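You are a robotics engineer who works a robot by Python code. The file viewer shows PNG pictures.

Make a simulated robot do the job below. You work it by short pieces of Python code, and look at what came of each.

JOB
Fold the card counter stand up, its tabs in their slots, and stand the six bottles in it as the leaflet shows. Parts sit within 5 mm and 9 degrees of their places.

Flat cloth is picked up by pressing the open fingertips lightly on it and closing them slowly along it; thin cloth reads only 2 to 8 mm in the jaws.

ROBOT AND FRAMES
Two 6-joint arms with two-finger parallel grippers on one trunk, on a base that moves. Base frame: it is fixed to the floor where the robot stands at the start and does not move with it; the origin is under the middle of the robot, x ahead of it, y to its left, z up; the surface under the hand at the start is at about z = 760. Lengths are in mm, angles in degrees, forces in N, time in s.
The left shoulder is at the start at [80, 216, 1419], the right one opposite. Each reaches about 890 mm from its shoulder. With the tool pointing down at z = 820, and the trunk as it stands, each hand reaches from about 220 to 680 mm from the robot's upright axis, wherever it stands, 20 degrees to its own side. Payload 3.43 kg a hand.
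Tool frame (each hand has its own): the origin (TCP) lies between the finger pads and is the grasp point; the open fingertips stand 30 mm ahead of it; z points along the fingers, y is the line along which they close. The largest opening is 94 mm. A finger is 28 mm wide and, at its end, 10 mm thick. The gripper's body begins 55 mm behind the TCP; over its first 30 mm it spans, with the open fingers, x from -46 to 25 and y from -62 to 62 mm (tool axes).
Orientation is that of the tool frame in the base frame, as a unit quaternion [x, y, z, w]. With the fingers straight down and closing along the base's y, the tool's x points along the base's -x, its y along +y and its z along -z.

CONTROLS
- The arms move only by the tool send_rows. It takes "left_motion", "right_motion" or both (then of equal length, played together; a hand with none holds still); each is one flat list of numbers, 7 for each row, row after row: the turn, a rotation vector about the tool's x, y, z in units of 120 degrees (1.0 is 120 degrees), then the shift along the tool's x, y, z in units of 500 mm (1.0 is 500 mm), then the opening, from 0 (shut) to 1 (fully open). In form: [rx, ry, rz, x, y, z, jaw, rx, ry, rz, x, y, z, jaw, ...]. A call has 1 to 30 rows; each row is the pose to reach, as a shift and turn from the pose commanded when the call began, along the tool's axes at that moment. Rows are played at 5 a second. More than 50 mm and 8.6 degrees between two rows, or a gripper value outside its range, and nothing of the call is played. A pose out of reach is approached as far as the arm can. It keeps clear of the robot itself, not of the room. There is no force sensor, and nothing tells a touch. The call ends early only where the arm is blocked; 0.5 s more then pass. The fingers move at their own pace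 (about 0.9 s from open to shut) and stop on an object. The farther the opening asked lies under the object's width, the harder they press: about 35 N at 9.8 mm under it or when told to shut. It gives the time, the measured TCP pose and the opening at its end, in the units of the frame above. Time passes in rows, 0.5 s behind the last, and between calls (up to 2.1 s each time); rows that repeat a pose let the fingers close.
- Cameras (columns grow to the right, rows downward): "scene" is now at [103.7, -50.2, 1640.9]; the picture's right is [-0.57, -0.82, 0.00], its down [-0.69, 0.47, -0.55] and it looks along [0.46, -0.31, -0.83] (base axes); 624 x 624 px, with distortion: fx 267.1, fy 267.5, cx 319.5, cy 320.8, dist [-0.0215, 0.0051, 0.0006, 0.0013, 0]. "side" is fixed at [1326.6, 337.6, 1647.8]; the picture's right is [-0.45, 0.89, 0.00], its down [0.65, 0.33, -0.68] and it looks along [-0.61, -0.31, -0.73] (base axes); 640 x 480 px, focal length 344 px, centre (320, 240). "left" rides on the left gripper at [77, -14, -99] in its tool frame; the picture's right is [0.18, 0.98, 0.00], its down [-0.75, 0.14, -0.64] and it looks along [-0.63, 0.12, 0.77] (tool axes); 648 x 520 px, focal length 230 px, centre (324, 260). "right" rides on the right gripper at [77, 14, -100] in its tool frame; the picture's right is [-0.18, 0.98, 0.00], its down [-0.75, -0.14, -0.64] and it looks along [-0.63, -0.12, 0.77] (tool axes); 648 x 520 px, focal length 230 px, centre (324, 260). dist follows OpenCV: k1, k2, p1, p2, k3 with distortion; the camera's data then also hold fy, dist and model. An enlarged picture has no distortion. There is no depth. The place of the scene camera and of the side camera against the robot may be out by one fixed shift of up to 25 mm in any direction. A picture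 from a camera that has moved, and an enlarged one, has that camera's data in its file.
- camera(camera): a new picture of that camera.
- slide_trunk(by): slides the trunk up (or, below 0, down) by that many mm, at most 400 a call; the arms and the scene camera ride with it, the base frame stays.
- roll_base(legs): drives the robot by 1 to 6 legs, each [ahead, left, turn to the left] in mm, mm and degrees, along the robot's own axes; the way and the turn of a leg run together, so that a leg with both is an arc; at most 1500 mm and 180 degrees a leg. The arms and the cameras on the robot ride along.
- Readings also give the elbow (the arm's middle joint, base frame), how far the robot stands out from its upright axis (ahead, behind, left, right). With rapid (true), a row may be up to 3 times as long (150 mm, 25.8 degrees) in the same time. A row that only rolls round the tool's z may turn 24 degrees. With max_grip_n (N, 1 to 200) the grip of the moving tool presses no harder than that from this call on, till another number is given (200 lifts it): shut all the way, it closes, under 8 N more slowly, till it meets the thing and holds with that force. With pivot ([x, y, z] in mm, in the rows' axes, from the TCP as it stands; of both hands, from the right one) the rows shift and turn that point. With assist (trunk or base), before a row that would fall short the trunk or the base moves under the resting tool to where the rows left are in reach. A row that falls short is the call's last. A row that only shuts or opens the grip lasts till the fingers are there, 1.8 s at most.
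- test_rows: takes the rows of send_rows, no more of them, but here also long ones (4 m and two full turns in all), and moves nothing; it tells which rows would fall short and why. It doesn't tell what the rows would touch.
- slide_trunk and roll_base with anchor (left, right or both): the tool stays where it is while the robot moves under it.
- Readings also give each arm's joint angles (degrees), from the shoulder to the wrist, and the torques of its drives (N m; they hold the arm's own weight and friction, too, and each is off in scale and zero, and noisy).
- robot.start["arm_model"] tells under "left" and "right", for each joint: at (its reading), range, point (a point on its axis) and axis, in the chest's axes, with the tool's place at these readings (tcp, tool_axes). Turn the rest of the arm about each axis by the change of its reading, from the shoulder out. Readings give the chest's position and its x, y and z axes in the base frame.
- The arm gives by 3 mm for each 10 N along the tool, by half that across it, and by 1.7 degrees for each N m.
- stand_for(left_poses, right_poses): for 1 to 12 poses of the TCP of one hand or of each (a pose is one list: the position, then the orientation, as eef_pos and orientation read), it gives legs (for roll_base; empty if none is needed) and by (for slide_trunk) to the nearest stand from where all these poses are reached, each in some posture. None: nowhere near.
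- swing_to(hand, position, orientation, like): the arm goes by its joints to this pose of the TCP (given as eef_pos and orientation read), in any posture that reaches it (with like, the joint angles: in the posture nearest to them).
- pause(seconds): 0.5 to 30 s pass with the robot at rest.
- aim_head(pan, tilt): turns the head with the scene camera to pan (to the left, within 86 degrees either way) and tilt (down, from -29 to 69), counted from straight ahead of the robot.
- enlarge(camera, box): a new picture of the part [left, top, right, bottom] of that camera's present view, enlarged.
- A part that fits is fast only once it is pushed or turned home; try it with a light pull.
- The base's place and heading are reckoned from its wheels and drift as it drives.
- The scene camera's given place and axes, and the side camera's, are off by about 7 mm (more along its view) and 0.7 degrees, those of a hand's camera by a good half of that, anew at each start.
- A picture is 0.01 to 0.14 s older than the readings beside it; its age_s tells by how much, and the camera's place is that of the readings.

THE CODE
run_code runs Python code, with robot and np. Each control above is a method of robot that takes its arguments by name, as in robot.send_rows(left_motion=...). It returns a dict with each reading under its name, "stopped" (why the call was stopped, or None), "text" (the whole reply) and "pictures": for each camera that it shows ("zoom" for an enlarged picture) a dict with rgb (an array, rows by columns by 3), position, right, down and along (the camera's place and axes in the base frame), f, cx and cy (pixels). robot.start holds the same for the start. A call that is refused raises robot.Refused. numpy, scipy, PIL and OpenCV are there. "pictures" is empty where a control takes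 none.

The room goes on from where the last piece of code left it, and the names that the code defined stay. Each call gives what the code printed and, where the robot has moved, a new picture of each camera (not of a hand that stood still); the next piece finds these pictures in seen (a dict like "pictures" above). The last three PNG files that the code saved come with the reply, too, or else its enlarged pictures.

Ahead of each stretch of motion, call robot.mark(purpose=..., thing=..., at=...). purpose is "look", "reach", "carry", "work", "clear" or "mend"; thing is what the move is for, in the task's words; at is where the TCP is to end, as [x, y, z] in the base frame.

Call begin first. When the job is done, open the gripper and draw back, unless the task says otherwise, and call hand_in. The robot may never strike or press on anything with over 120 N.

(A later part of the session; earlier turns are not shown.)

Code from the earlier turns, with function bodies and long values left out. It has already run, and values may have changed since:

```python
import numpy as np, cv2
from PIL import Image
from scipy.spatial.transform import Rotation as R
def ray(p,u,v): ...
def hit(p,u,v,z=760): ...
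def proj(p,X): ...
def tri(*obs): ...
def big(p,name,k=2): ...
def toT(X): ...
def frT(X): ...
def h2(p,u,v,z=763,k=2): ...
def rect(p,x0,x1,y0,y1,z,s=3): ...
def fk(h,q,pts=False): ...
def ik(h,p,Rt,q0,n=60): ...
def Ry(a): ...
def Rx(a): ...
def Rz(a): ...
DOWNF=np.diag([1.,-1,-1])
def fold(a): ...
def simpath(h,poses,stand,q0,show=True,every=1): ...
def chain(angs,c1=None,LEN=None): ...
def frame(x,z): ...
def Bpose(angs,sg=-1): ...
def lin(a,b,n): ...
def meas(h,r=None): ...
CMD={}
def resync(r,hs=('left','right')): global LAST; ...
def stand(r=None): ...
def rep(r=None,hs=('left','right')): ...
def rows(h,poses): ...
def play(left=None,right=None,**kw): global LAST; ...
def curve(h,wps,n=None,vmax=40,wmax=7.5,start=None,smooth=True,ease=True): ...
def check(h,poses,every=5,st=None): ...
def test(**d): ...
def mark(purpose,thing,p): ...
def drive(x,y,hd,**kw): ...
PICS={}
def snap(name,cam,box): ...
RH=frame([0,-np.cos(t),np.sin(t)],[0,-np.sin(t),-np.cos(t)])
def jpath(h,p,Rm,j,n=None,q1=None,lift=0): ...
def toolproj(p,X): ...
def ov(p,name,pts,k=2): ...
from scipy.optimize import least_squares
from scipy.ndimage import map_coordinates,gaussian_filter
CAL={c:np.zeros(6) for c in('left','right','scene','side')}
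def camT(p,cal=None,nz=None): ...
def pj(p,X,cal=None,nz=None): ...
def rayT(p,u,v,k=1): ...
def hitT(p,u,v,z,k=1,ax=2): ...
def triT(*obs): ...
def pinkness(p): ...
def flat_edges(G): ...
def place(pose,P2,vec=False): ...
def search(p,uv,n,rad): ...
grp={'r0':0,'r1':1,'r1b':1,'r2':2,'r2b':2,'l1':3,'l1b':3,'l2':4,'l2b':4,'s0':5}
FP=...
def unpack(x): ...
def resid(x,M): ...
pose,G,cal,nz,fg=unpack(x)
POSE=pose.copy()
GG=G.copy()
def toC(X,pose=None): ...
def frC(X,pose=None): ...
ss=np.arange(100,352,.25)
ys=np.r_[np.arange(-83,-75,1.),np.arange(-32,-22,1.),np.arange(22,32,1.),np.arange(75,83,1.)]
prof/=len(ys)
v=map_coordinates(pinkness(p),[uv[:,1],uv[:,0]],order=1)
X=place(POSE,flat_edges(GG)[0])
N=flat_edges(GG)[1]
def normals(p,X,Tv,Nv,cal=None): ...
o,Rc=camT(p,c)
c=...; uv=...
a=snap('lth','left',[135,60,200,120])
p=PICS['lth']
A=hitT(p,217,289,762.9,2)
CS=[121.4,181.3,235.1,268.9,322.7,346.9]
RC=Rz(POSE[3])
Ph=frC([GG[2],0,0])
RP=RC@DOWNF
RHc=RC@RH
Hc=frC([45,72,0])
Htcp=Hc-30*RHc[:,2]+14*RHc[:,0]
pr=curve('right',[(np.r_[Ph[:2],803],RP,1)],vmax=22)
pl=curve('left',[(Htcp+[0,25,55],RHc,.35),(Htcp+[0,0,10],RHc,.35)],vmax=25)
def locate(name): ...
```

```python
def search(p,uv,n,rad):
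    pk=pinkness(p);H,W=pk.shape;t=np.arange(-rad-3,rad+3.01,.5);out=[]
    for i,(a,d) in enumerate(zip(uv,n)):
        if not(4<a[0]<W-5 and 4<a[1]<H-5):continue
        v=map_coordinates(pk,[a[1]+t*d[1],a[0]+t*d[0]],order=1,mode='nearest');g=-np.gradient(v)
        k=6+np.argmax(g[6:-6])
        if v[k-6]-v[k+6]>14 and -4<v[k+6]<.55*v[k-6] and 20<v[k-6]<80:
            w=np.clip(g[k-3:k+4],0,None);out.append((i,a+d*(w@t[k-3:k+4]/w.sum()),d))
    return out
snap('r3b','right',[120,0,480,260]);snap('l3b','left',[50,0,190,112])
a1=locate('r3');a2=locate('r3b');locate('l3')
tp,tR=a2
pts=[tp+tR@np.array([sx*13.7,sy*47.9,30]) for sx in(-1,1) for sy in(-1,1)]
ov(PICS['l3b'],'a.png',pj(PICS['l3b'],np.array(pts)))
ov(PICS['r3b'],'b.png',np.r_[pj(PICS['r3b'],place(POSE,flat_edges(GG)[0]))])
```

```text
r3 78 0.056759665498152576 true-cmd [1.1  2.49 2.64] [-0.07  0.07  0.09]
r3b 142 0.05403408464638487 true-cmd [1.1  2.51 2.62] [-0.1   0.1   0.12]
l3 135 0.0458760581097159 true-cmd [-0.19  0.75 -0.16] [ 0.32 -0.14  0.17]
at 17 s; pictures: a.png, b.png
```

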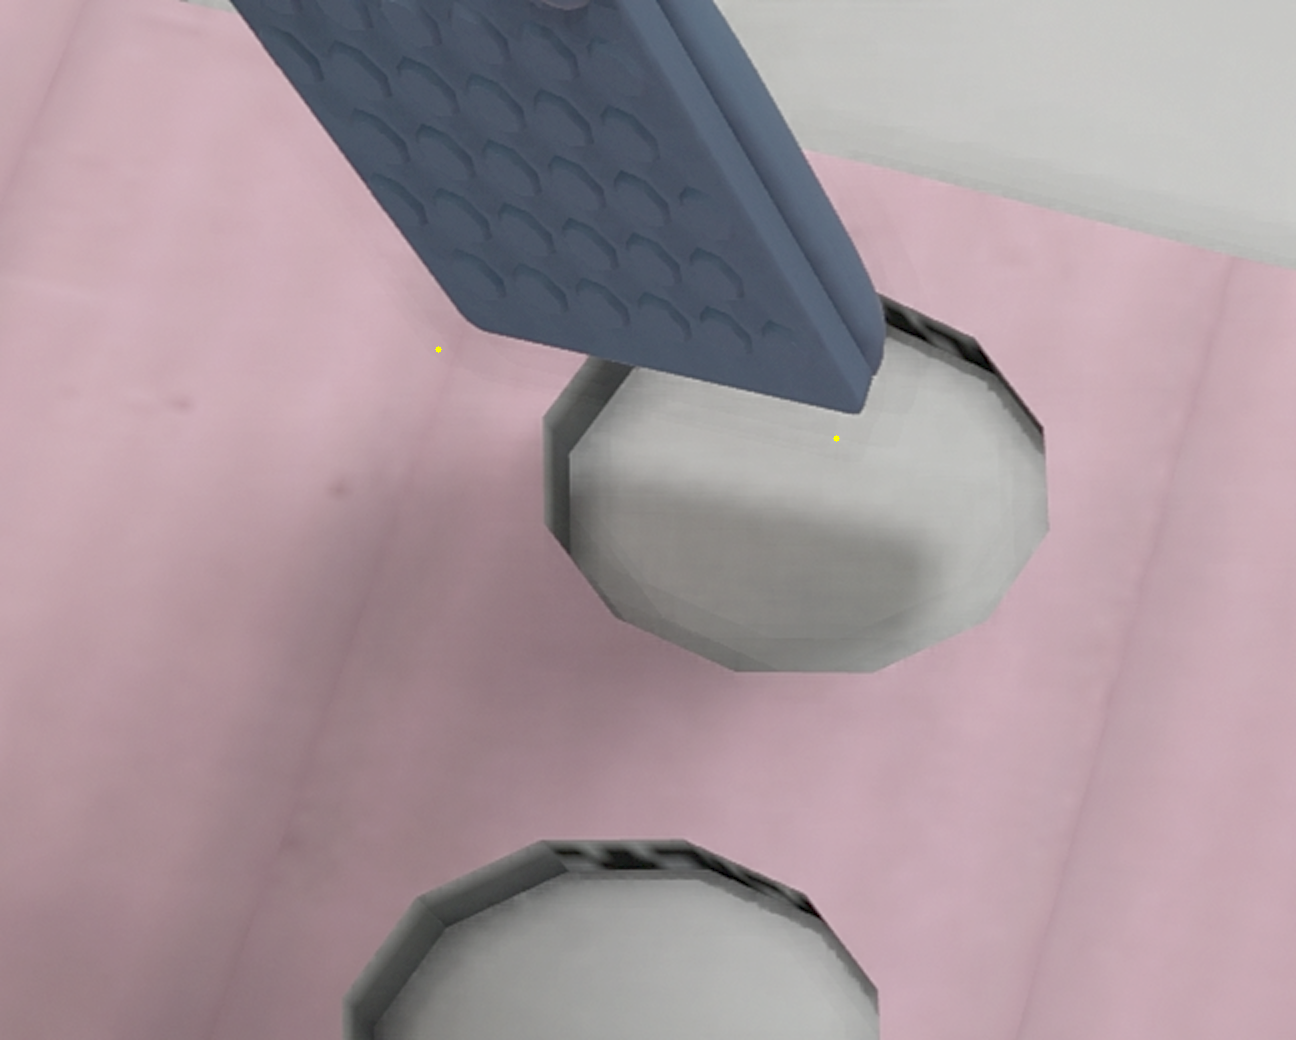

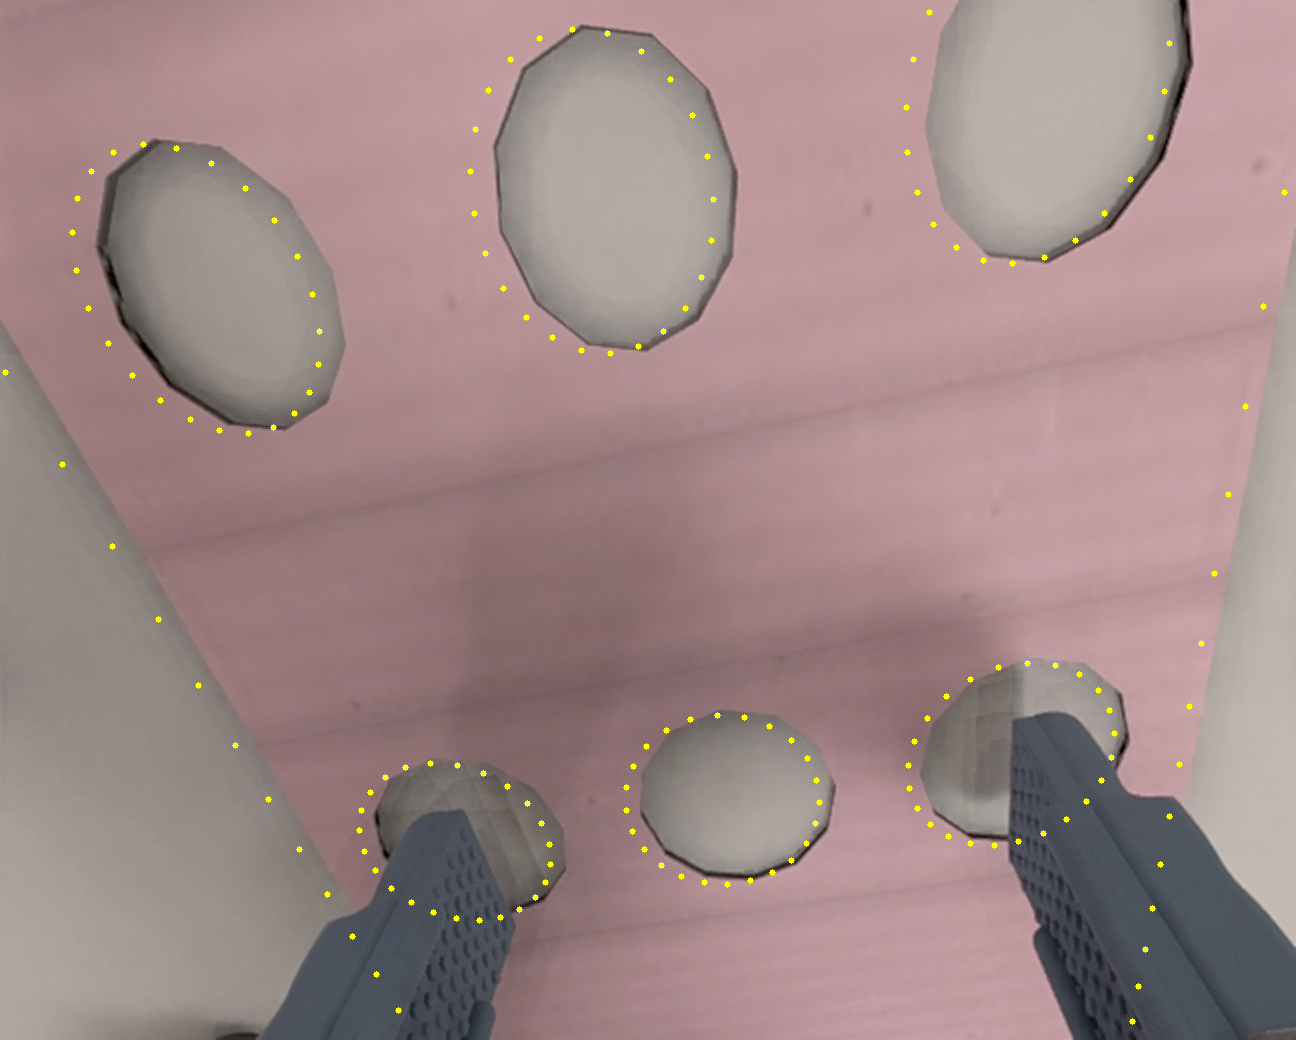

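```python
views=['r0','r1','r1b','r2','r2b','l1','l1b','l2','l2b','s0','r3','r3b','l3','l3b']
grp.update(r3=6,r3b=6,l3=7,l3b=7)
def unpack(x): return x[:4],x[4:15],{'left':x[15:21],'right':x[21:27],'scene':x[27:33]},x[36:].reshape(-1,6),x[33:36]
x=np.r_[POSE,GG,CAL['left'],CAL['right'],CAL['scene'],13.7,1,30,np.zeros(48)]
x[36+36:36+39]=[.2,2.7,1.1]
def truetool(p,cal,nz):
    o,_=camT(p,cal);dR=R.from_rotvec(nz[3:],degrees=True).as_matrix();tp,tR=p['tool'];return o+nz[:3]+dR@(tp-o),dR@tR
def resid(x,M):
    pose,G,cal,nz,fg=unpack(x);P,N=flat_edges(G);X=place(pose,P);res=[]
    for v in views:
        p=PICS[v];m=M[v]
        if not len(m):continue
        uv=pj(p,X[[a[0] for a in m]],cal[p['cam']],nz[grp[v]])
        res+=list(((uv-np.array([a[1] for a in m]))*np.array([a[2] for a in m])).sum(1)/1.0)
    for v,uv,sx,sy,w in FP:
        p=PICS[v];tp,tR=p['tool']
        res+=list((pj(p,tp+tR@np.array([sx*fg[0],sy*(w/2+fg[1]),fg[2]]),cal[p['cam']])[0]-((np.array(uv)+.5)/2-.5))/3)
    tp,tR=truetool(PICS['r3'],cal['right'],nz[6])
    for uv,sx in(((475,329),1),((860,414),-1)):
        res+=list((pj(PICS['l3b'],tp+tR@np.array([sx*fg[0],46.95+fg[1],fg[2]]),cal['left'],nz[7])[0]-((np.array(uv)+.5)/2-.5))/2)
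    for c in('left','right'):res+=list(cal[c]/[4,4,4,.3,.3,.3])
    res+=list(cal['scene']/[15,15,15,.6,.6,.6]);res+=list((nz/[1,1,1,.1,.1,.1]).ravel());res+=list((fg-[13.5,1,30])/[1,.5,.5])
    return np.array(res)
for rad in(5,3):
    pose,G,cal,nz,fg=unpack(x);P,N=flat_edges(G);X=place(pose,P);M={}
    for v in views:
        p=PICS[v];uv,n=normals(p,X,place(pose,np.c_[-N[:,1],N[:,0]],True),place(pose,N,True),cal[p['cam']]);uv=pj(p,X,cal[p['cam']],nz[grp[v]])
        M[v]=search(p,uv,n,rad)
    s=least_squares(resid,x,args=(M,),loss='soft_l1',max_nfev=40);x=s.x
    print(rad,[len(M[v]) for v in views],np.median(np.abs(s.fun)),x[:4])
pose,G,cal,nz,fg=unpack(x);print('G',G,'\ncal',cal,'\nnz',nz,'\nfg',fg)
k=len(s.fun)-3-48-18;print(s.fun[k-18:k])
print('right',truetool(PICS['r3'],cal['right'],nz[6])[0]-CMD['right'][0],'left',truetool(PICS['l3'],cal['left'],nz[7])[0]-CMD['left'][0])
```

```text
5 [192, 198, 174, 174, 142, 103, 241, 137, 94, 248, 79, 141, 135, 35] 0.1403719788049022 [540.08 346.78 763.51   0.18]
3 [192, 193, 174, 174, 142, 103, 241, 138, 94, 248, 78, 142, 135, 35] 0.04139235873793275 [540.09 346.75 763.51   0.18]
G [169.44 346.97 208.23  18.55 295.91  15.07  53.79  14.05   4.5   44.82  29.5 ] 
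cal {'left': array([-8.28, -1.06, -0.45, -0.15, -0.45, -0.17]), 'right': array([-1.28, -3.59, -1.53,  0.09,  0.24, -0.33]), 'scene': array([14.42, -0.35, 21.09,  0.01,  0.42,  0.26])} 
nz [[ 0.34 -0.2   0.39 -0.01 -0.03 -0.02]
 [-0.55  0.03 -0.1  -0.01 -0.03 -0.01]
 [-0.11 -0.21  0.03 -0.02  0.02 -0.03]
 [ 0.15 -0.55 -0.48  0.05 -0.03  0.01]
 [-0.   -0.13  0.04  0.04 -0.03 -0.05]
 [ 0.03 -0.05 -0.05 -0.   -0.   -0.01]
 [-0.18  2.42  1.02  0.04  0.02  0.02]
 [ 0.27  0.1  -0.7  -0.09  0.03  0.04]] 
fg [13.81  1.29 29.98]
[ 1.06  0.2   0.71  0.43  0.83  0.96  0.79 -0.58 -1.45 -0.47  0.64 -0.09  0.48  1.2  -5.27  3.84 -1.71  5.08]
right [0.7  2.23 2.56] left [ 0.04  0.41 -0.15]
at 17 s; pictures: none, as the robot has not moved
```

```python
CAL.update({k:v.copy() for k,v in cal.items()});POSE=pose.copy();GG=G.copy();RC=Rz(POSE[3]);ZT=POSE[2]-2.7
CMD['right']=(CMD['right'][0]+[.5,2.0,2.5],CMD['right'][1])
CMD['left']=(CMD['left'][0]+[0,.4,0],R.from_rotvec([.3,-.15,.1],degrees=True).as_matrix()@CMD['left'][1])
Ph=frC([GG[2],0,0]);RP=RC@DOWNF;RHc=RC@RH;Hc=frC([45,72,0]);Htcp=Hc-30*RHc[:,2]+14*RHc[:,0]
Pg=np.r_[Ph[:2],ZT+30-1.3]
mark('reach','card counter stand',Pg)
pr=[(Pg+[0,0,9],RP,1),(Pg+[0,0,3],RP,1),(Pg,RP,1),(Pg,RP,1)]
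pl=[(Htcp+[0,0,z],RHc,.35) for z in(8,6,4,3)]
play(left=pl,right=pr);rep()
r=play(right=[(Pg,RP,0)],max_grip_n=28);rep()
snap('r4','right',[120,0,480,300]);snap('l4','left',[20,0,240,230]);a=locate('r4')
```

```text
t 18.1 stopped None stand [ 116.55  387.7     0.3  1329.2 ]
left [583.86 432.94 796.7 ] err [-0.95  0.06  0.18] [-0.12 -0.   -0.27] w 33.5 q [ -2.2   5.4  83.4  50.1 -87.7  90.3] tq [-0.54, 7.24, 5.05, 0.82, -0.13, -0.12]
right [748.86 345.71 790.7 ] err [ 0.54 -1.71  1.19] [-0.01  0.47  0.19] w 93.9 q [ -17.2   42.5   37.5    0.1  -80.4 -162.9] tq [1.1, 17.94, 6.7, -0.19, 0.48, -0.07]
t 19.1 stopped None stand [ 116.79  387.49    0.3  1329.  ]
left [583.86 432.94 796.7 ] err [-0.95  0.06  0.18] [-0.12 -0.   -0.27] w 33.5 q [ -2.2   5.4  83.5  50.1 -87.7  90.4] tq [-0.79, 8.13, 5.56, 0.86, -0.24, -0.04]
right [749.2  345.33 790.6 ] err [ 0.88 -2.09  1.09] [ 0.03 -0.11  0.05] w 81.8 q [ -17.2   41.9   38.6    0.   -80.4 -162.8] tq [-0.67, 17.92, 5.73, 0.16, 0.07, 0.07]
r4 128 0.04380467151197382 true-cmd [-1.2  -0.01  1.5 ] [ 0.09  0.14 -0.12]
at 19 s; pictures: scene, right, left, side, 063_zoom.png, 064_zoom.png
```

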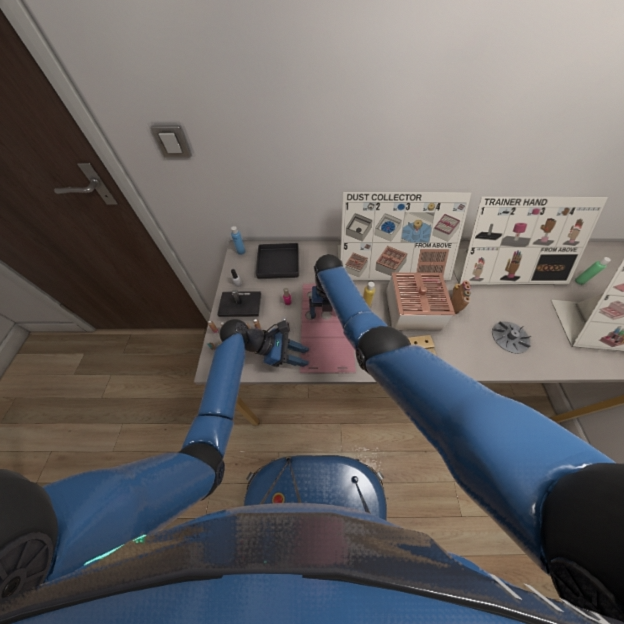

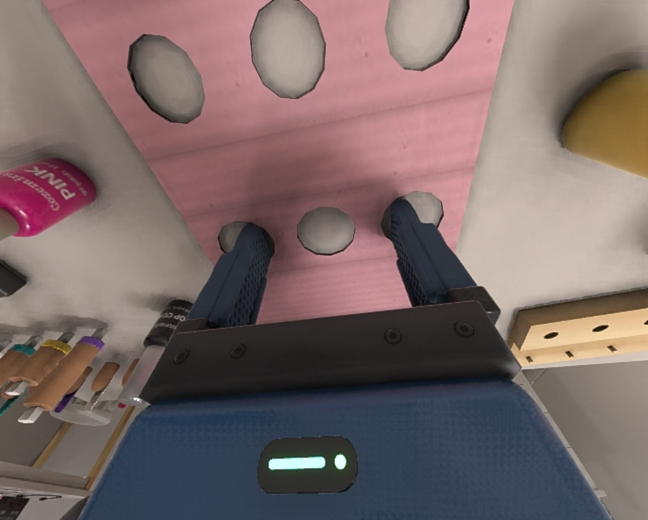

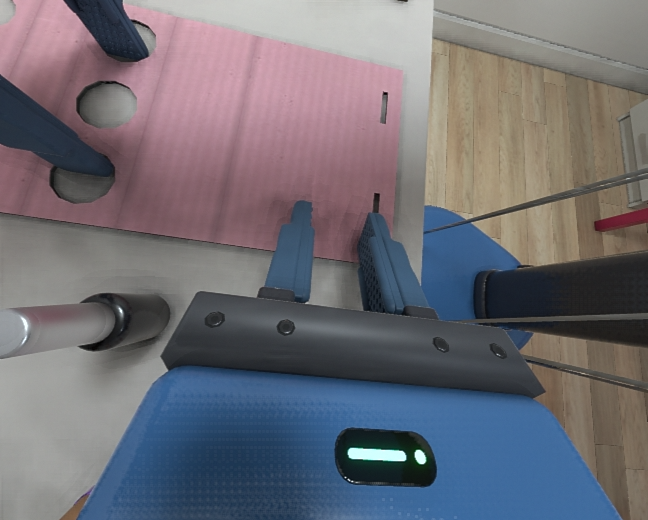

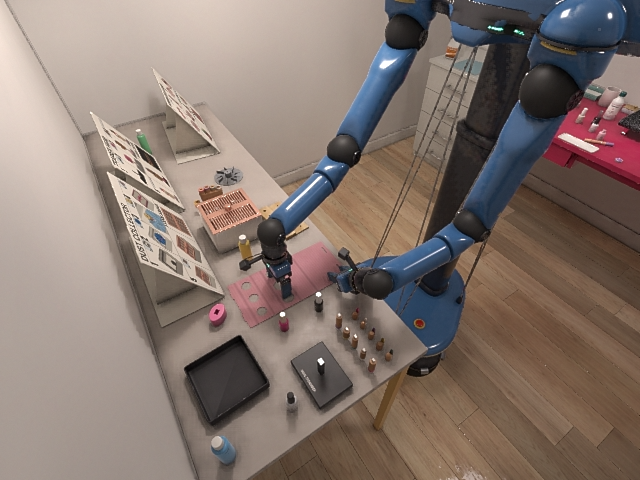

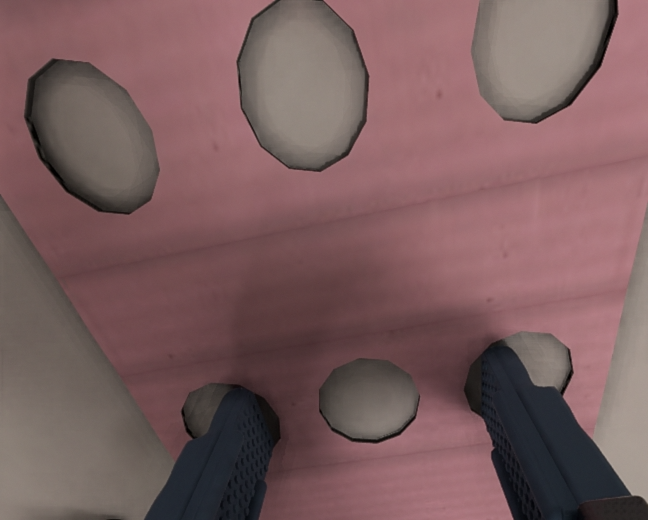

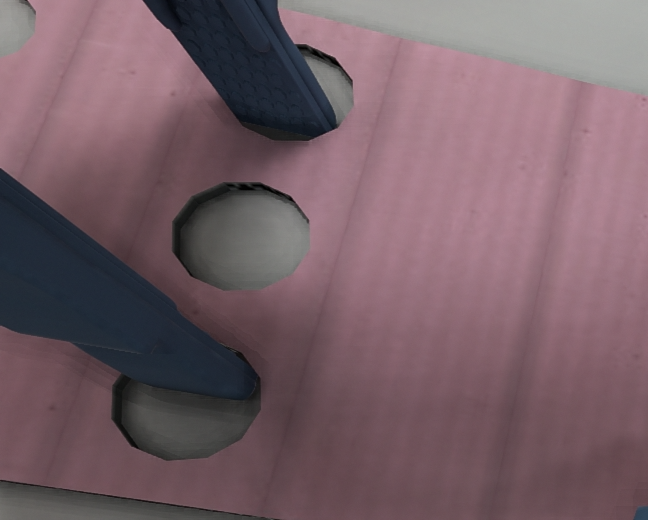

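```python
TH=2.7
SB=np.r_[0,CS]
def panel_frames(st):
    # st: x,y,z(mid plane, base front edge), yaw,pitch,roll, 5 angles
    Rb=Rz(st[3])@Ry(-st[4])@Rx(st[5]);o=np.array(st[:3],float);F=[(o,Rb)]
    for i in range(5):
        o=o+Rb@np.array([SB[i+1]-SB[i],0,0]);Rb=Rb@fold(st[6+i]);F.append((o,Rb))
    return F
def model_edges():
    W,E,Hs,Hr,hs,hr,pt,ss,sw,sy,sl=GG;P,N=flat_edges(GG);P=list(P);N=list(N)
    for s in(-1,1):
        for y in(35,42,48,55):P.append(np.array([E+3,s*y]));N.append(np.array([1.,0]))
        for q in np.arange(4,E,9.):P.append(np.array([q,s*W/2]));N.append(np.array([0.,s]))
    P=np.array(P);N=np.array(N);k=np.clip(np.searchsorted(SB,P[:,0])-1,0,5);return P,N,k
EP,EN,EK=model_edges()
def card_pts(st,eye):
    F=panel_frames(st);X=np.zeros((len(EP),3));Nv=X.copy();Tv=X.copy()
    for k,(o,Rb) in enumerate(F):
        m=EK==k;sg=np.sign((eye-o)@Rb[:,2])
        X[m]=o+np.c_[EP[m,0]-SB[k],EP[m,1],np.full(m.sum(),sg*TH/2)]@Rb.T
        Nv[m]=np.c_[EN[m],np.zeros(m.sum())]@Rb.T;Tv[m]=np.c_[-EN[m,1],EN[m,0],np.zeros(m.sum())]@Rb.T
    return X,Tv,Nv,F
def visible(X,F,eye):
    ok=np.ones(len(X),bool);d=X-eye
    for k,(o,Rb) in enumerate(F):
        t=((o-eye)@Rb[:,2])/(d@Rb[:,2]+1e-9);L=(eye+d*t[:,None]-o)@Rb
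        ins=(t>0)&(t<1)&(L[:,0]>0)&(L[:,0]<SB[k+1]-SB[k])&(abs(L[:,1])<GG[0]/2)&(EK!=k)
        if k in(2,4):
            c,r_=(GG[2],GG[3]) if k==2 else (GG[4],GG[5])
            for y in(-GG[6],0,GG[6]): ins&=np.hypot(L[:,0]+SB[k]-c,L[:,1]-y)>r_-1
        ok&=~ins
        m=EK==k;ok[m]&=abs(d[m]@Rb[:,2])/np.linalg.norm(d[m],axis=1)>.12
    return ok
def fitcard(names,st0,sig=None,rads=(10,6,4,3),nzs=.8,out=True):
    st0=np.array(st0,float);sig=np.array([10,10,.3,3,.2,.2,20,20,20,20,20.]) if sig is None else np.array(sig,float)
    cams=sorted({PICS[v]['cam'] for v in names});x=np.r_[st0,np.zeros(6*len(cams))]
    ci={v:cams.index(PICS[v]['cam']) for v in names};eye={v:camT(PICS[v])[0] for v in names}
    ns=np.concatenate([[nzs,nzs,nzs,.1,.1,.1] if c!='side' else [.3,.3,.3,.02,.02,.02] for c in cams])
    for rad in rads:
        M={}
        for v in names:
            p=PICS[v];X,Tv,Nv,F=card_pts(x[:11],eye[v]);nz=x[11:].reshape(-1,6)[ci[v]]
            uv,n=normals(p,X,Tv,Nv);uv=pj(p,X,None,nz);ok=visible(X,F,eye[v])&((X-eye[v])@camT(p)[1][:,2]>10);uv[~ok]=-100
            m=search(p,uv,n,rad);M[v]=(np.array([a[0] for a in m],int),np.array([a[1] for a in m]).reshape(-1,2),np.array([a[2] for a in m]).reshape(-1,2))
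        def f(x):
            res=[(x[:11]-st0)/sig,x[11:]/ns]
            for v in names:
                i,u,d=M[v];X=card_pts(x[:11],eye[v])[0][i]
                if len(i):res.append(((pj(PICS[v],X,None,x[11:].reshape(-1,6)[ci[v]])-u)*d).sum(1))
            return np.concatenate(res)
        s=least_squares(f,x,loss='soft_l1' if rad>5 else 'cauchy',max_nfev=25);x=s.x
    global NZ;NZ={v:x[11:].reshape(-1,6)[ci[v]] for v in names}
    if out:print('card',x[:6],'angles',x[6:11],'\n n',{v:np.bincount(EK[M[v][0]],minlength=6).tolist() for v in names},'med',round(np.median(abs(s.fun)),3),'nz',{c:x[11+6*i:14+6*i] for i,c in enumerate(cams)})
    return x[:11]
def showcard(v,st,name,k=2):
    p=PICS[v];eye=camT(p)[0];X,_,_,F=card_pts(st,eye);ok=visible(X,F,eye)&((X-eye)@camT(p)[1][:,2]>10)
    im=cv2.resize(p['rgb'],None,fx=k,fy=k,interpolation=cv2.INTER_CUBIC);im=np.clip(255*(im/255.)**.75,0,255).astype('u1')
    for uv in pj(p,X[ok],None,NZ.get(v)): cv2.circle(im,tuple(int(round((x+.5)*k-.5)) for x in np.clip(uv,-1e4,1e4)),2,(255,255,0),-1)
    Image.fromarray(im).save(name)
snap('d4','side',[220,235,360,340]);snap('l4b','left',[0,0,440,300]);snap('s4','scene',[272,275,380,383])
ST=np.r_[POSE[:2],POSE[2]-TH/2,POSE[3],0,0,0,0,0,0,0]
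ST=fitcard(['d4','l4b','r4','s4'],ST,sig=[10,10,.3,3,.1,.1,.1,.1,.1,.1,.1])
```

```text
card [541.52 343.68 762.12   0.37  -0.06  -0.01] angles [ 0.04  0.13  0.03  0.02 -0.  ] 
 n {'d4': [59, 12, 54, 14, 94, 30], 'l4b': [63, 24, 61, 2, 6, 0], 'r4': [0, 1, 71, 11, 63, 0], 's4': [60, 12, 52, 7, 23, 12]} med 0.036 nz {'left': array([-0.5 ,  0.83, -0.99]), 'right': array([-0.59, -0.35,  0.15]), 'scene': array([-0.15,  0.07,  0.1 ]), 'side': array([ 0.16, -0.02,  0.07])}
at 19 s; pictures: 066_zoom.png, 067_zoom.png, 068_zoom.png
```

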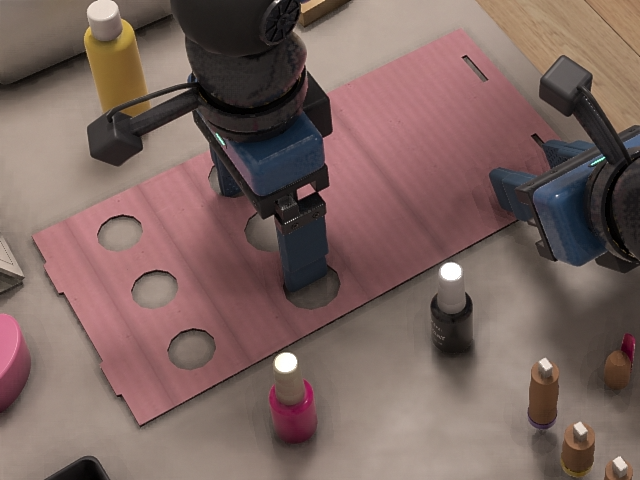

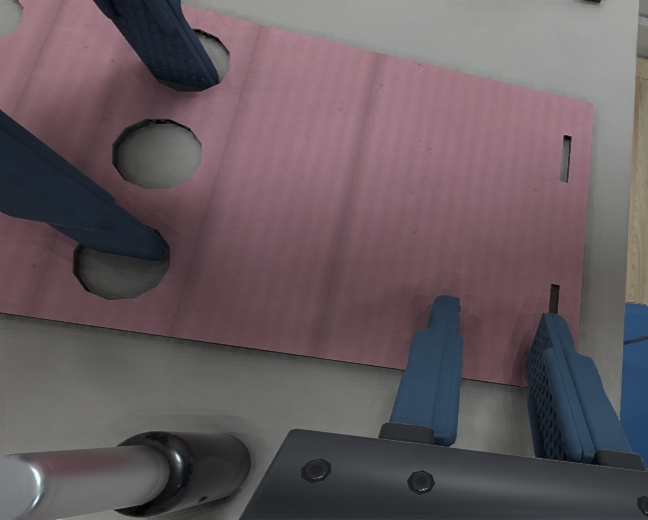

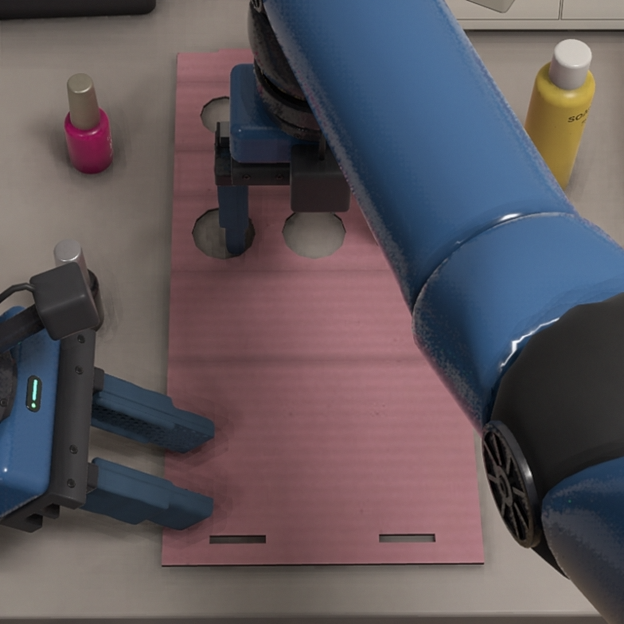

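```python
CMD['right']=(CMD['right'][0]+[.6,-2.2,0],CMD['right'][1])
RC=Rz(ST[3]);C1=panel_frames(ST)[1][0]
P0=np.r_[CMD['right'][0][:2],790.8];RP0=CMD['right'][1]
def aboutc(c,a,p,Rm):
    Q=RC@fold(a)@RC.T;return c+Q@(p-c),Q@Rm
Hp=Htcp+[0,0,-2.8]
mark('work','card counter stand',aboutc(C1,90,P0,RP0)[0])
pl=[(Htcp+[0,0,0],RHc,.35),(Hp,RHc,.35),(Hp,RHc,.35)]
pr=[(CMD['right'][0],RP0,0)]*2+[(P0,RP0,0)]+[(*aboutc(C1,a,P0,RP0),0) for a in(2,5,9,14,19,24,28,30)]
play(left=pl,right=pr);rep()
snap('d5','side',[220,215,360,320]);snap('l5','left',[0,0,440,300]);snap('r5','right',[120,0,480,300])
st=ST.copy();st[6]=30
st=fitcard(['d5','l5','r5'],st,rads=(20,10,6,4,3))
```

```text
t 21.6 stopped None stand [ 117.1   387.56    0.3  1329.1 ]
left [586.05 432.95 793.6 ] err [1.24 0.08 2.88] [-0.21 -0.37 -0.21] w 33.4 q [ -2.1   5.6  82.6  50.3 -87.2  89.5] tq [-0.24, 5.23, 3.52, -0.14, -0.08, 0.03]
right [722.36 345.19 826.3 ] err [-0.64  0.14 -3.64] [-0.11  0.37  0.43] w 81.5 q [ -21.9   16.4   82.8  -11.1  -71.7 -157.4] tq [0.59, 15.82, 8.93, 0.03, 0.68, 0.06]
card [539.06 342.97 762.15   0.57   0.87  -0.05] angles [24.54  3.98  0.44  0.05 -0.05] 
 n {'d5': [44, 15, 76, 14, 92, 30], 'l5': [62, 17, 23, 0, 0, 0], 'r5': [0, 1, 67, 8, 61, 0]} med 0.051 nz {'left': array([-0.65,  0.39, -0.42]), 'right': array([-0.72,  0.47, -0.37]), 'side': array([ 0.14, -0.1 ,  0.06])}
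at 22 s; pictures: scene, right, left, side, 070_zoom.png, 071_zoom.png, 072_zoom.png
```

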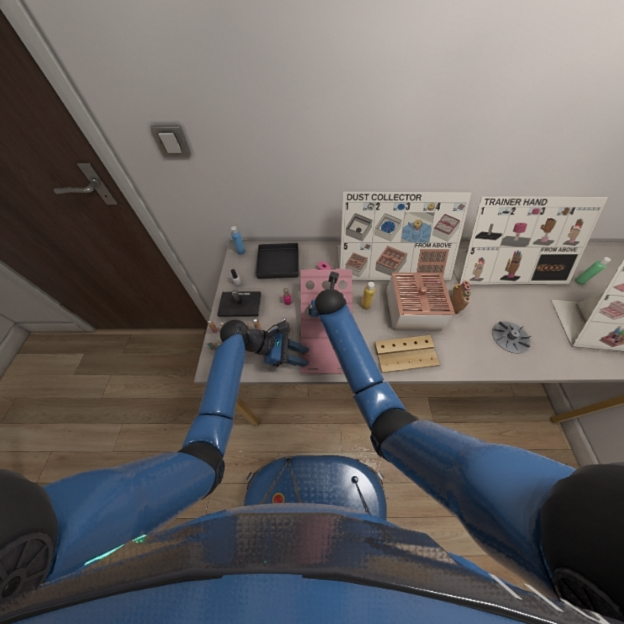

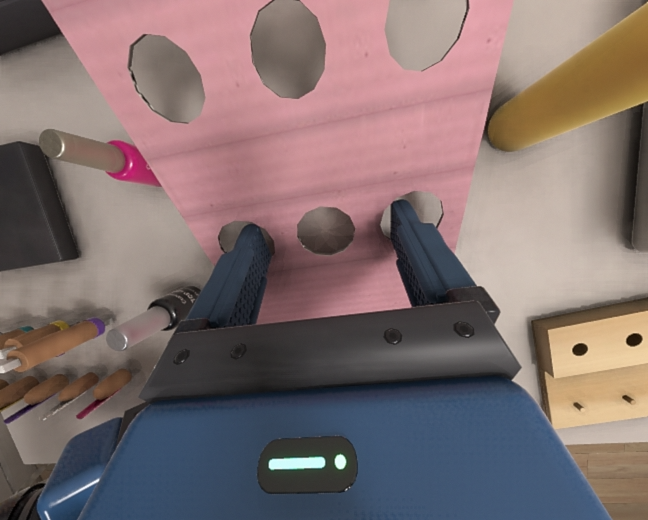

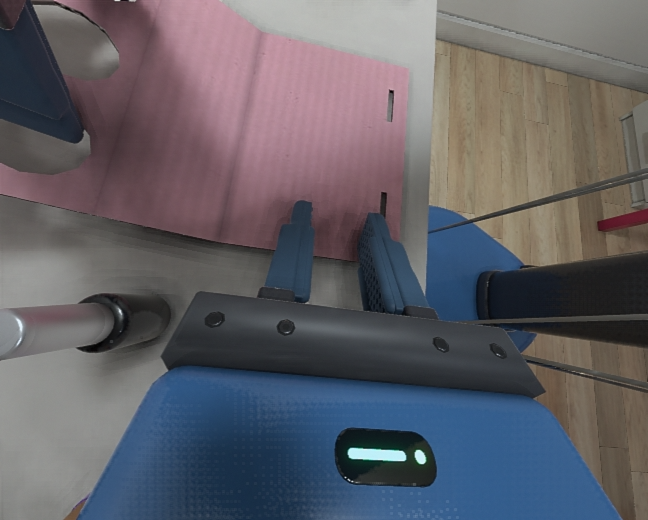

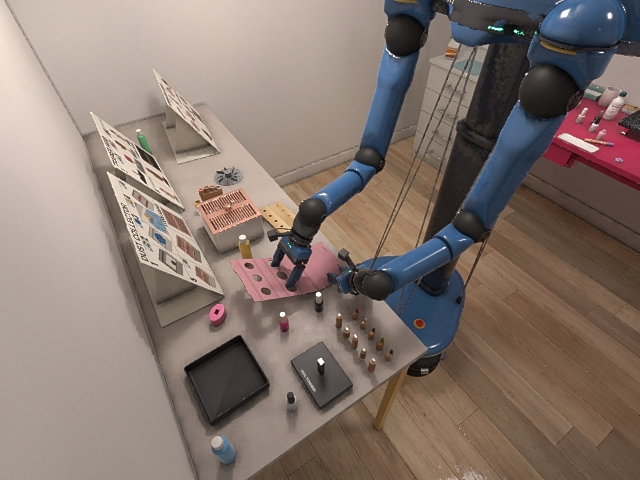

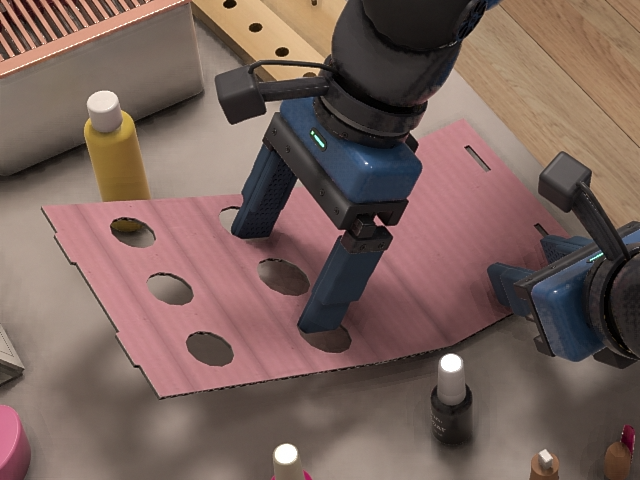

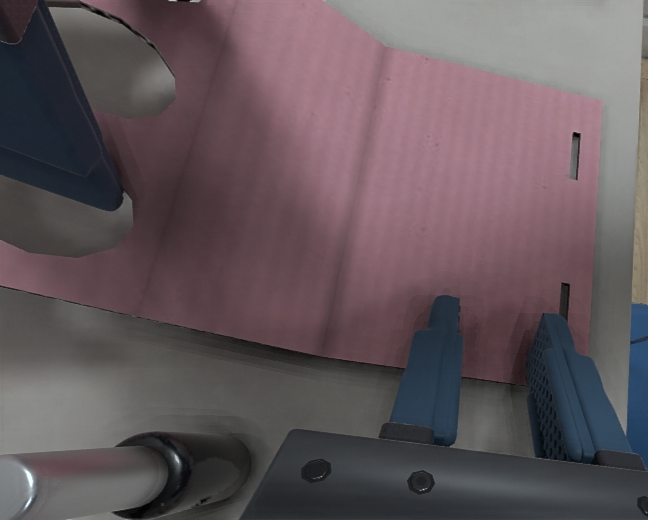

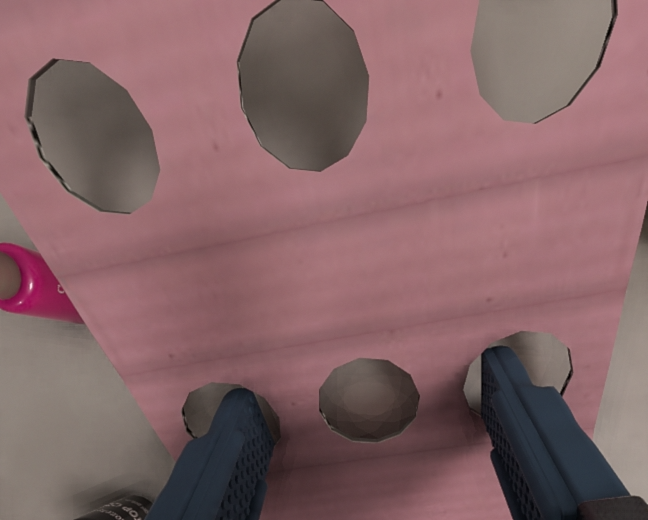

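```python
def grip_rel(h,st,k):
    o,Rb=panel_frames(st)[k];p,Rm=meas(h);return Rb.T@(p-o),Rb.T@Rm
def grip_pose(g,st,k):
    o,Rb=panel_frames(st)[k];return o+Rb@g[0],Rb@g[1]
GP=grip_rel('right',st,2);print(GP[0],R.from_matrix(GP[1]@DOWNF.T).as_rotvec(degrees=True))
CMD['right']=(CMD['right'][0]+[-.4,0,-2.5],R.from_rotvec([0,.3,.3],degrees=True).as_matrix()@CMD['right'][1])
def stmix(a,b,u): return a+(b-a)*u
s1=st.copy();s1[4]=0;s1[5]=0;s1[6]=94;s1[7]=0
pr=[]
for u in np.cumsum([2.5,4,5,5,5,5,5,5,5,5,5,4.5,4,2.5,1.5])/64:
    s_=stmix(st,s1,u);w=min(1,u*3);s_[4]=st[4]*(1-w);s_[7]=st[7]*(1-w);s_[6]=stmix(st[4]+st[6]+st[7],94,u)-s_[4]-s_[7]
    pr.append((*grip_pose(GP,s_,2),0))
o=check('right',pr,4);print(test(right=pr))
play(right=pr);rep()
snap('d6','side',[230,185,390,305]);snap('l6','left',[0,0,440,300]);snap('r6','right',[120,0,480,300]);snap('s6','scene',[262,270,392,400])
st=fitcard(['d6','l6','r6','s6'],s1,sig=[10,10,.3,3,2,1,20,20,20,20,20],rads=(20,10,6,4,3))
```

```text
[24.77  0.34 28.04] [ 0.06 -0.23  0.04]
0 [ -22.   15.   85.  -12.  -70. -157.] 0.0 elbow [315. 221. 988.]
4 [ -27.    3.   95.  -26.  -52. -146.] 0.0 elbow [247. 198. 969.]
8 [ -32.   -6.   93.  -60.  -35. -114.] 0.0 elbow [200. 173. 965.]
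12 [ -36.   -8.   82. -110.  -39.  -65.] 0.0 elbow [189. 166. 965.]
14 [ -37.   -7.   79. -119.  -43.  -57.] 0.0 elbow [191. 167. 965.]
every row is in reach
t 24.9 stopped None stand [ 116.98  387.37    0.3  1329.1 ]
left [586.4  431.77 793.1 ] err [ 1.59 -1.11  2.38] [-0.17  0.02 -0.22] w 33.7 q [ -2.1   5.6  82.4  50.3 -87.2  89.7] tq [-0.21, 5.83, 3.92, 0.19, -0.04, -0.13]
right [626.   344.25 845.9 ] err [-0.58  0.07  1.24] [ 0.04 -0.13 -0.13] w 81.2 q [ -37.1   -7.4   79.2 -118.2  -42.6  -57.2] tq [-0.28, 6.09, 7.62, -0.45, -0.16, 0.01]
card [530.31 343.08 761.97   0.42  -0.31  -0.  ] angles [84.56  9.09  1.63 -1.11  0.65] 
 n {'d6': [25, 13, 38, 6, 42, 29], 'l6': [23, 13, 15, 0, 0, 0], 'r6': [0, 1, 45, 7, 61, 0], 's6': [50, 23, 74, 12, 92, 22]} med 0.353 nz {'left': array([-0.24, -0.81, -0.35]), 'right': array([1.62, 0.74, 0.26]), 'scene': array([-0.59,  0.25,  0.68]), 'side': array([ 0.05, -0.03,  0.1 ])}
at 25 s; pictures: scene, right, side, 077_zoom.png, 078_zoom.png, 079_zoom.png
```

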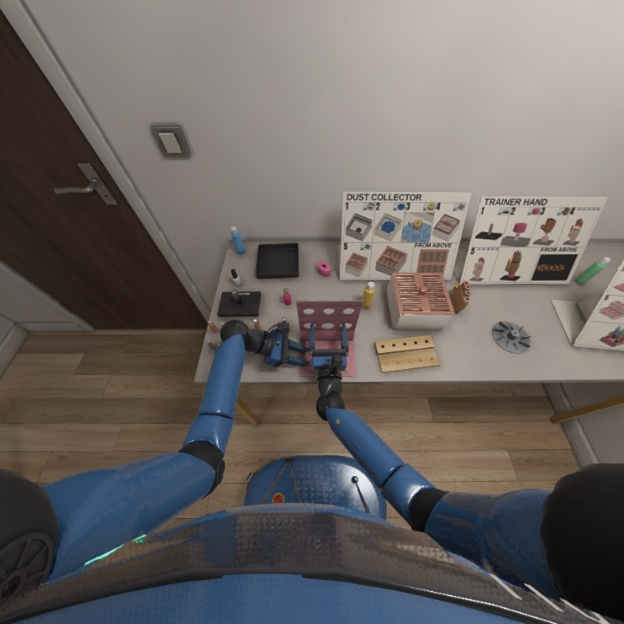

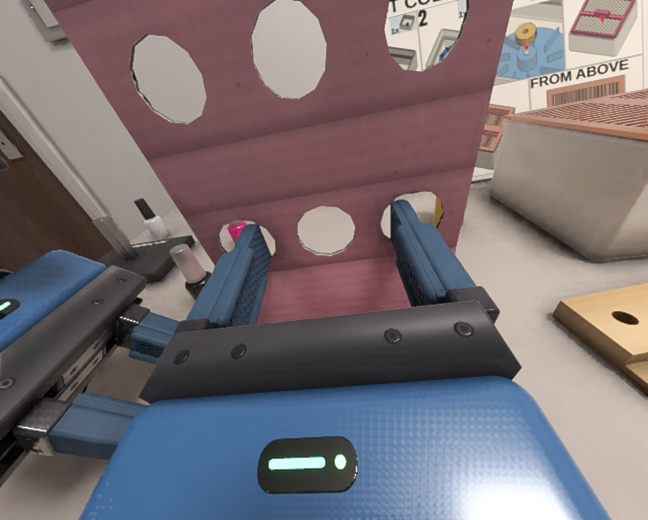

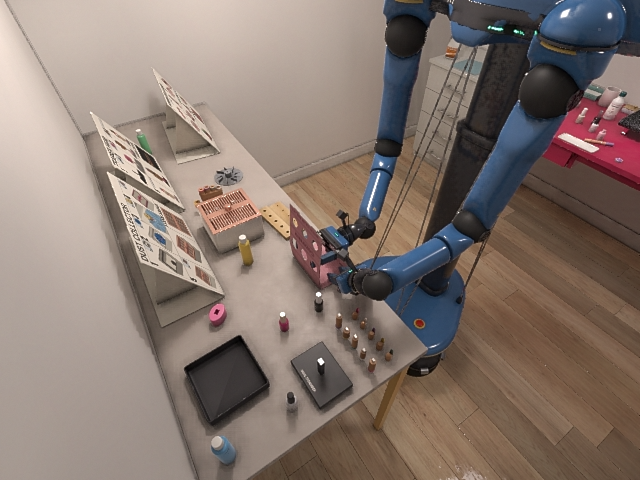

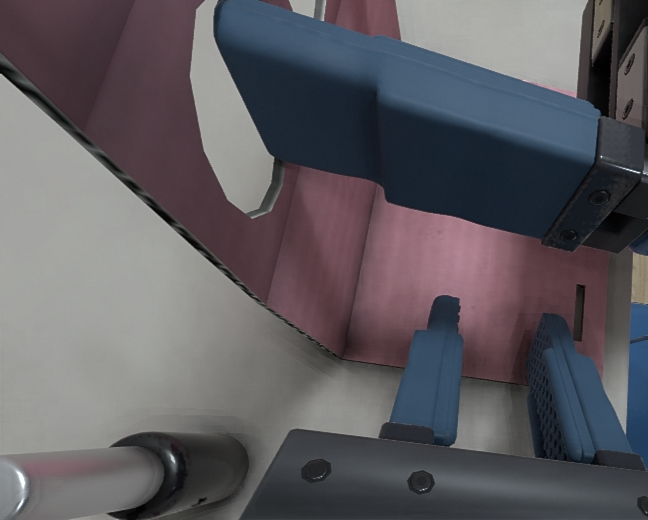

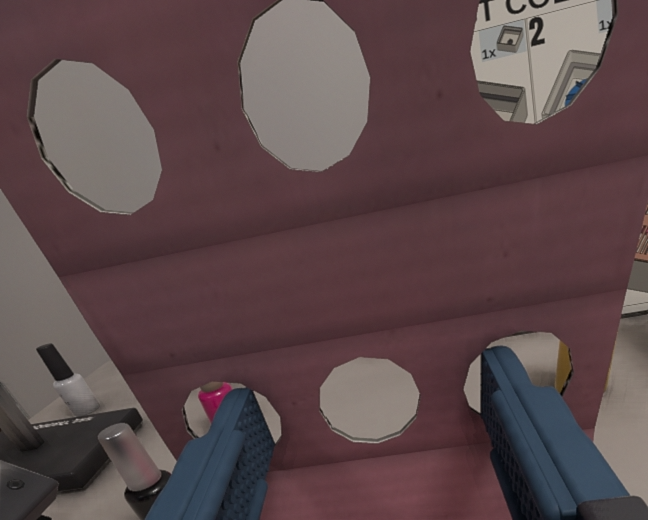

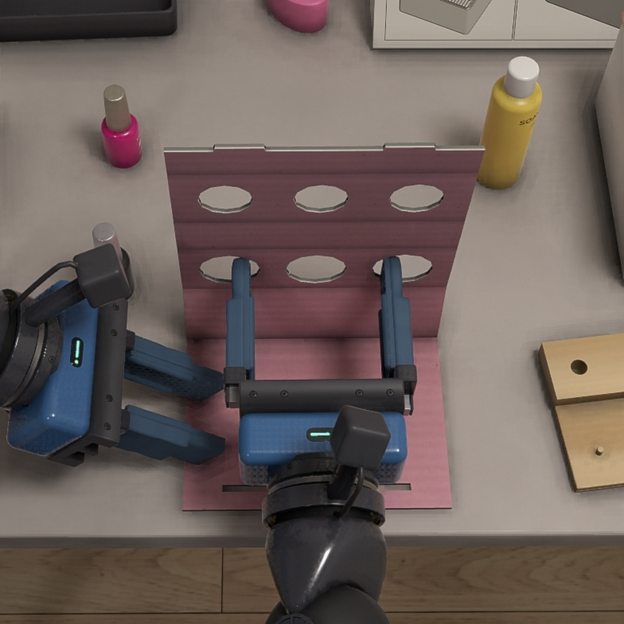

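```python
st6=st.copy()
mark('look','card counter stand',Htcp+[0,0,4])
play(left=[(Htcp+[0,0,1],RHc,.35),(Htcp+[0,0,4],RHc,.35),(Htcp+[0,0,4],RHc,.35)]);rep()
snap('d7','side',[230,185,390,305]);snap('r7','right',[120,0,480,300]);snap('s7','scene',[262,270,392,400]);snap('l7','left',[0,0,440,300])
st=fitcard(['d7','l7','r7','s7'],st6,sig=[10,10,.3,3,3,1,20,20,20,20,20],rads=(20,10,6,4,3))
showcard('d7',st,'a.png');showcard('l7',st,'b.png');showcard('s7',st,'c.png')
```

```text
t 25.6 stopped None stand [ 117.15  387.47    0.3  1329.1 ]
left [584.24 433.28 798.6 ] err [-0.57  0.4   1.08] [-0.05  0.01 -0.11] w 33.7 q [ -2.    5.3  83.9  50.1 -88.1  90.5] tq [-0.58, 8.04, 5.05, 0.84, -0.15, -0.13]
right [626.14 344.22 845.9 ] err [-0.44  0.04  1.24] [0.07 0.05 0.11] w 81.2 q [ -37.1   -7.4   79.4 -117.9  -42.5  -57.4] tq [0.08, 6.1, 6.71, -0.42, -0.29, 0.06]
card [530.29 343.01 761.92   0.4   -0.17  -0.04] angles [84.58  8.81  1.74 -1.06  0.64] 
 n {'d7': [24, 12, 40, 5, 41, 29], 'l7': [38, 14, 11, 0, 0, 0], 'r7': [0, 1, 46, 7, 61, 0], 's7': [51, 23, 72, 10, 88, 22]} med 0.354 nz {'left': array([-0.39,  0.41, -0.59]), 'right': array([ 2.63, -0.09, -0.47]), 'scene': array([-0.59,  0.4 ,  0.9 ]), 'side': array([ 0.07, -0.08,  0.1 ])}
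at 26 s; pictures: scene, left, side, a.png, b.png, c.png
```

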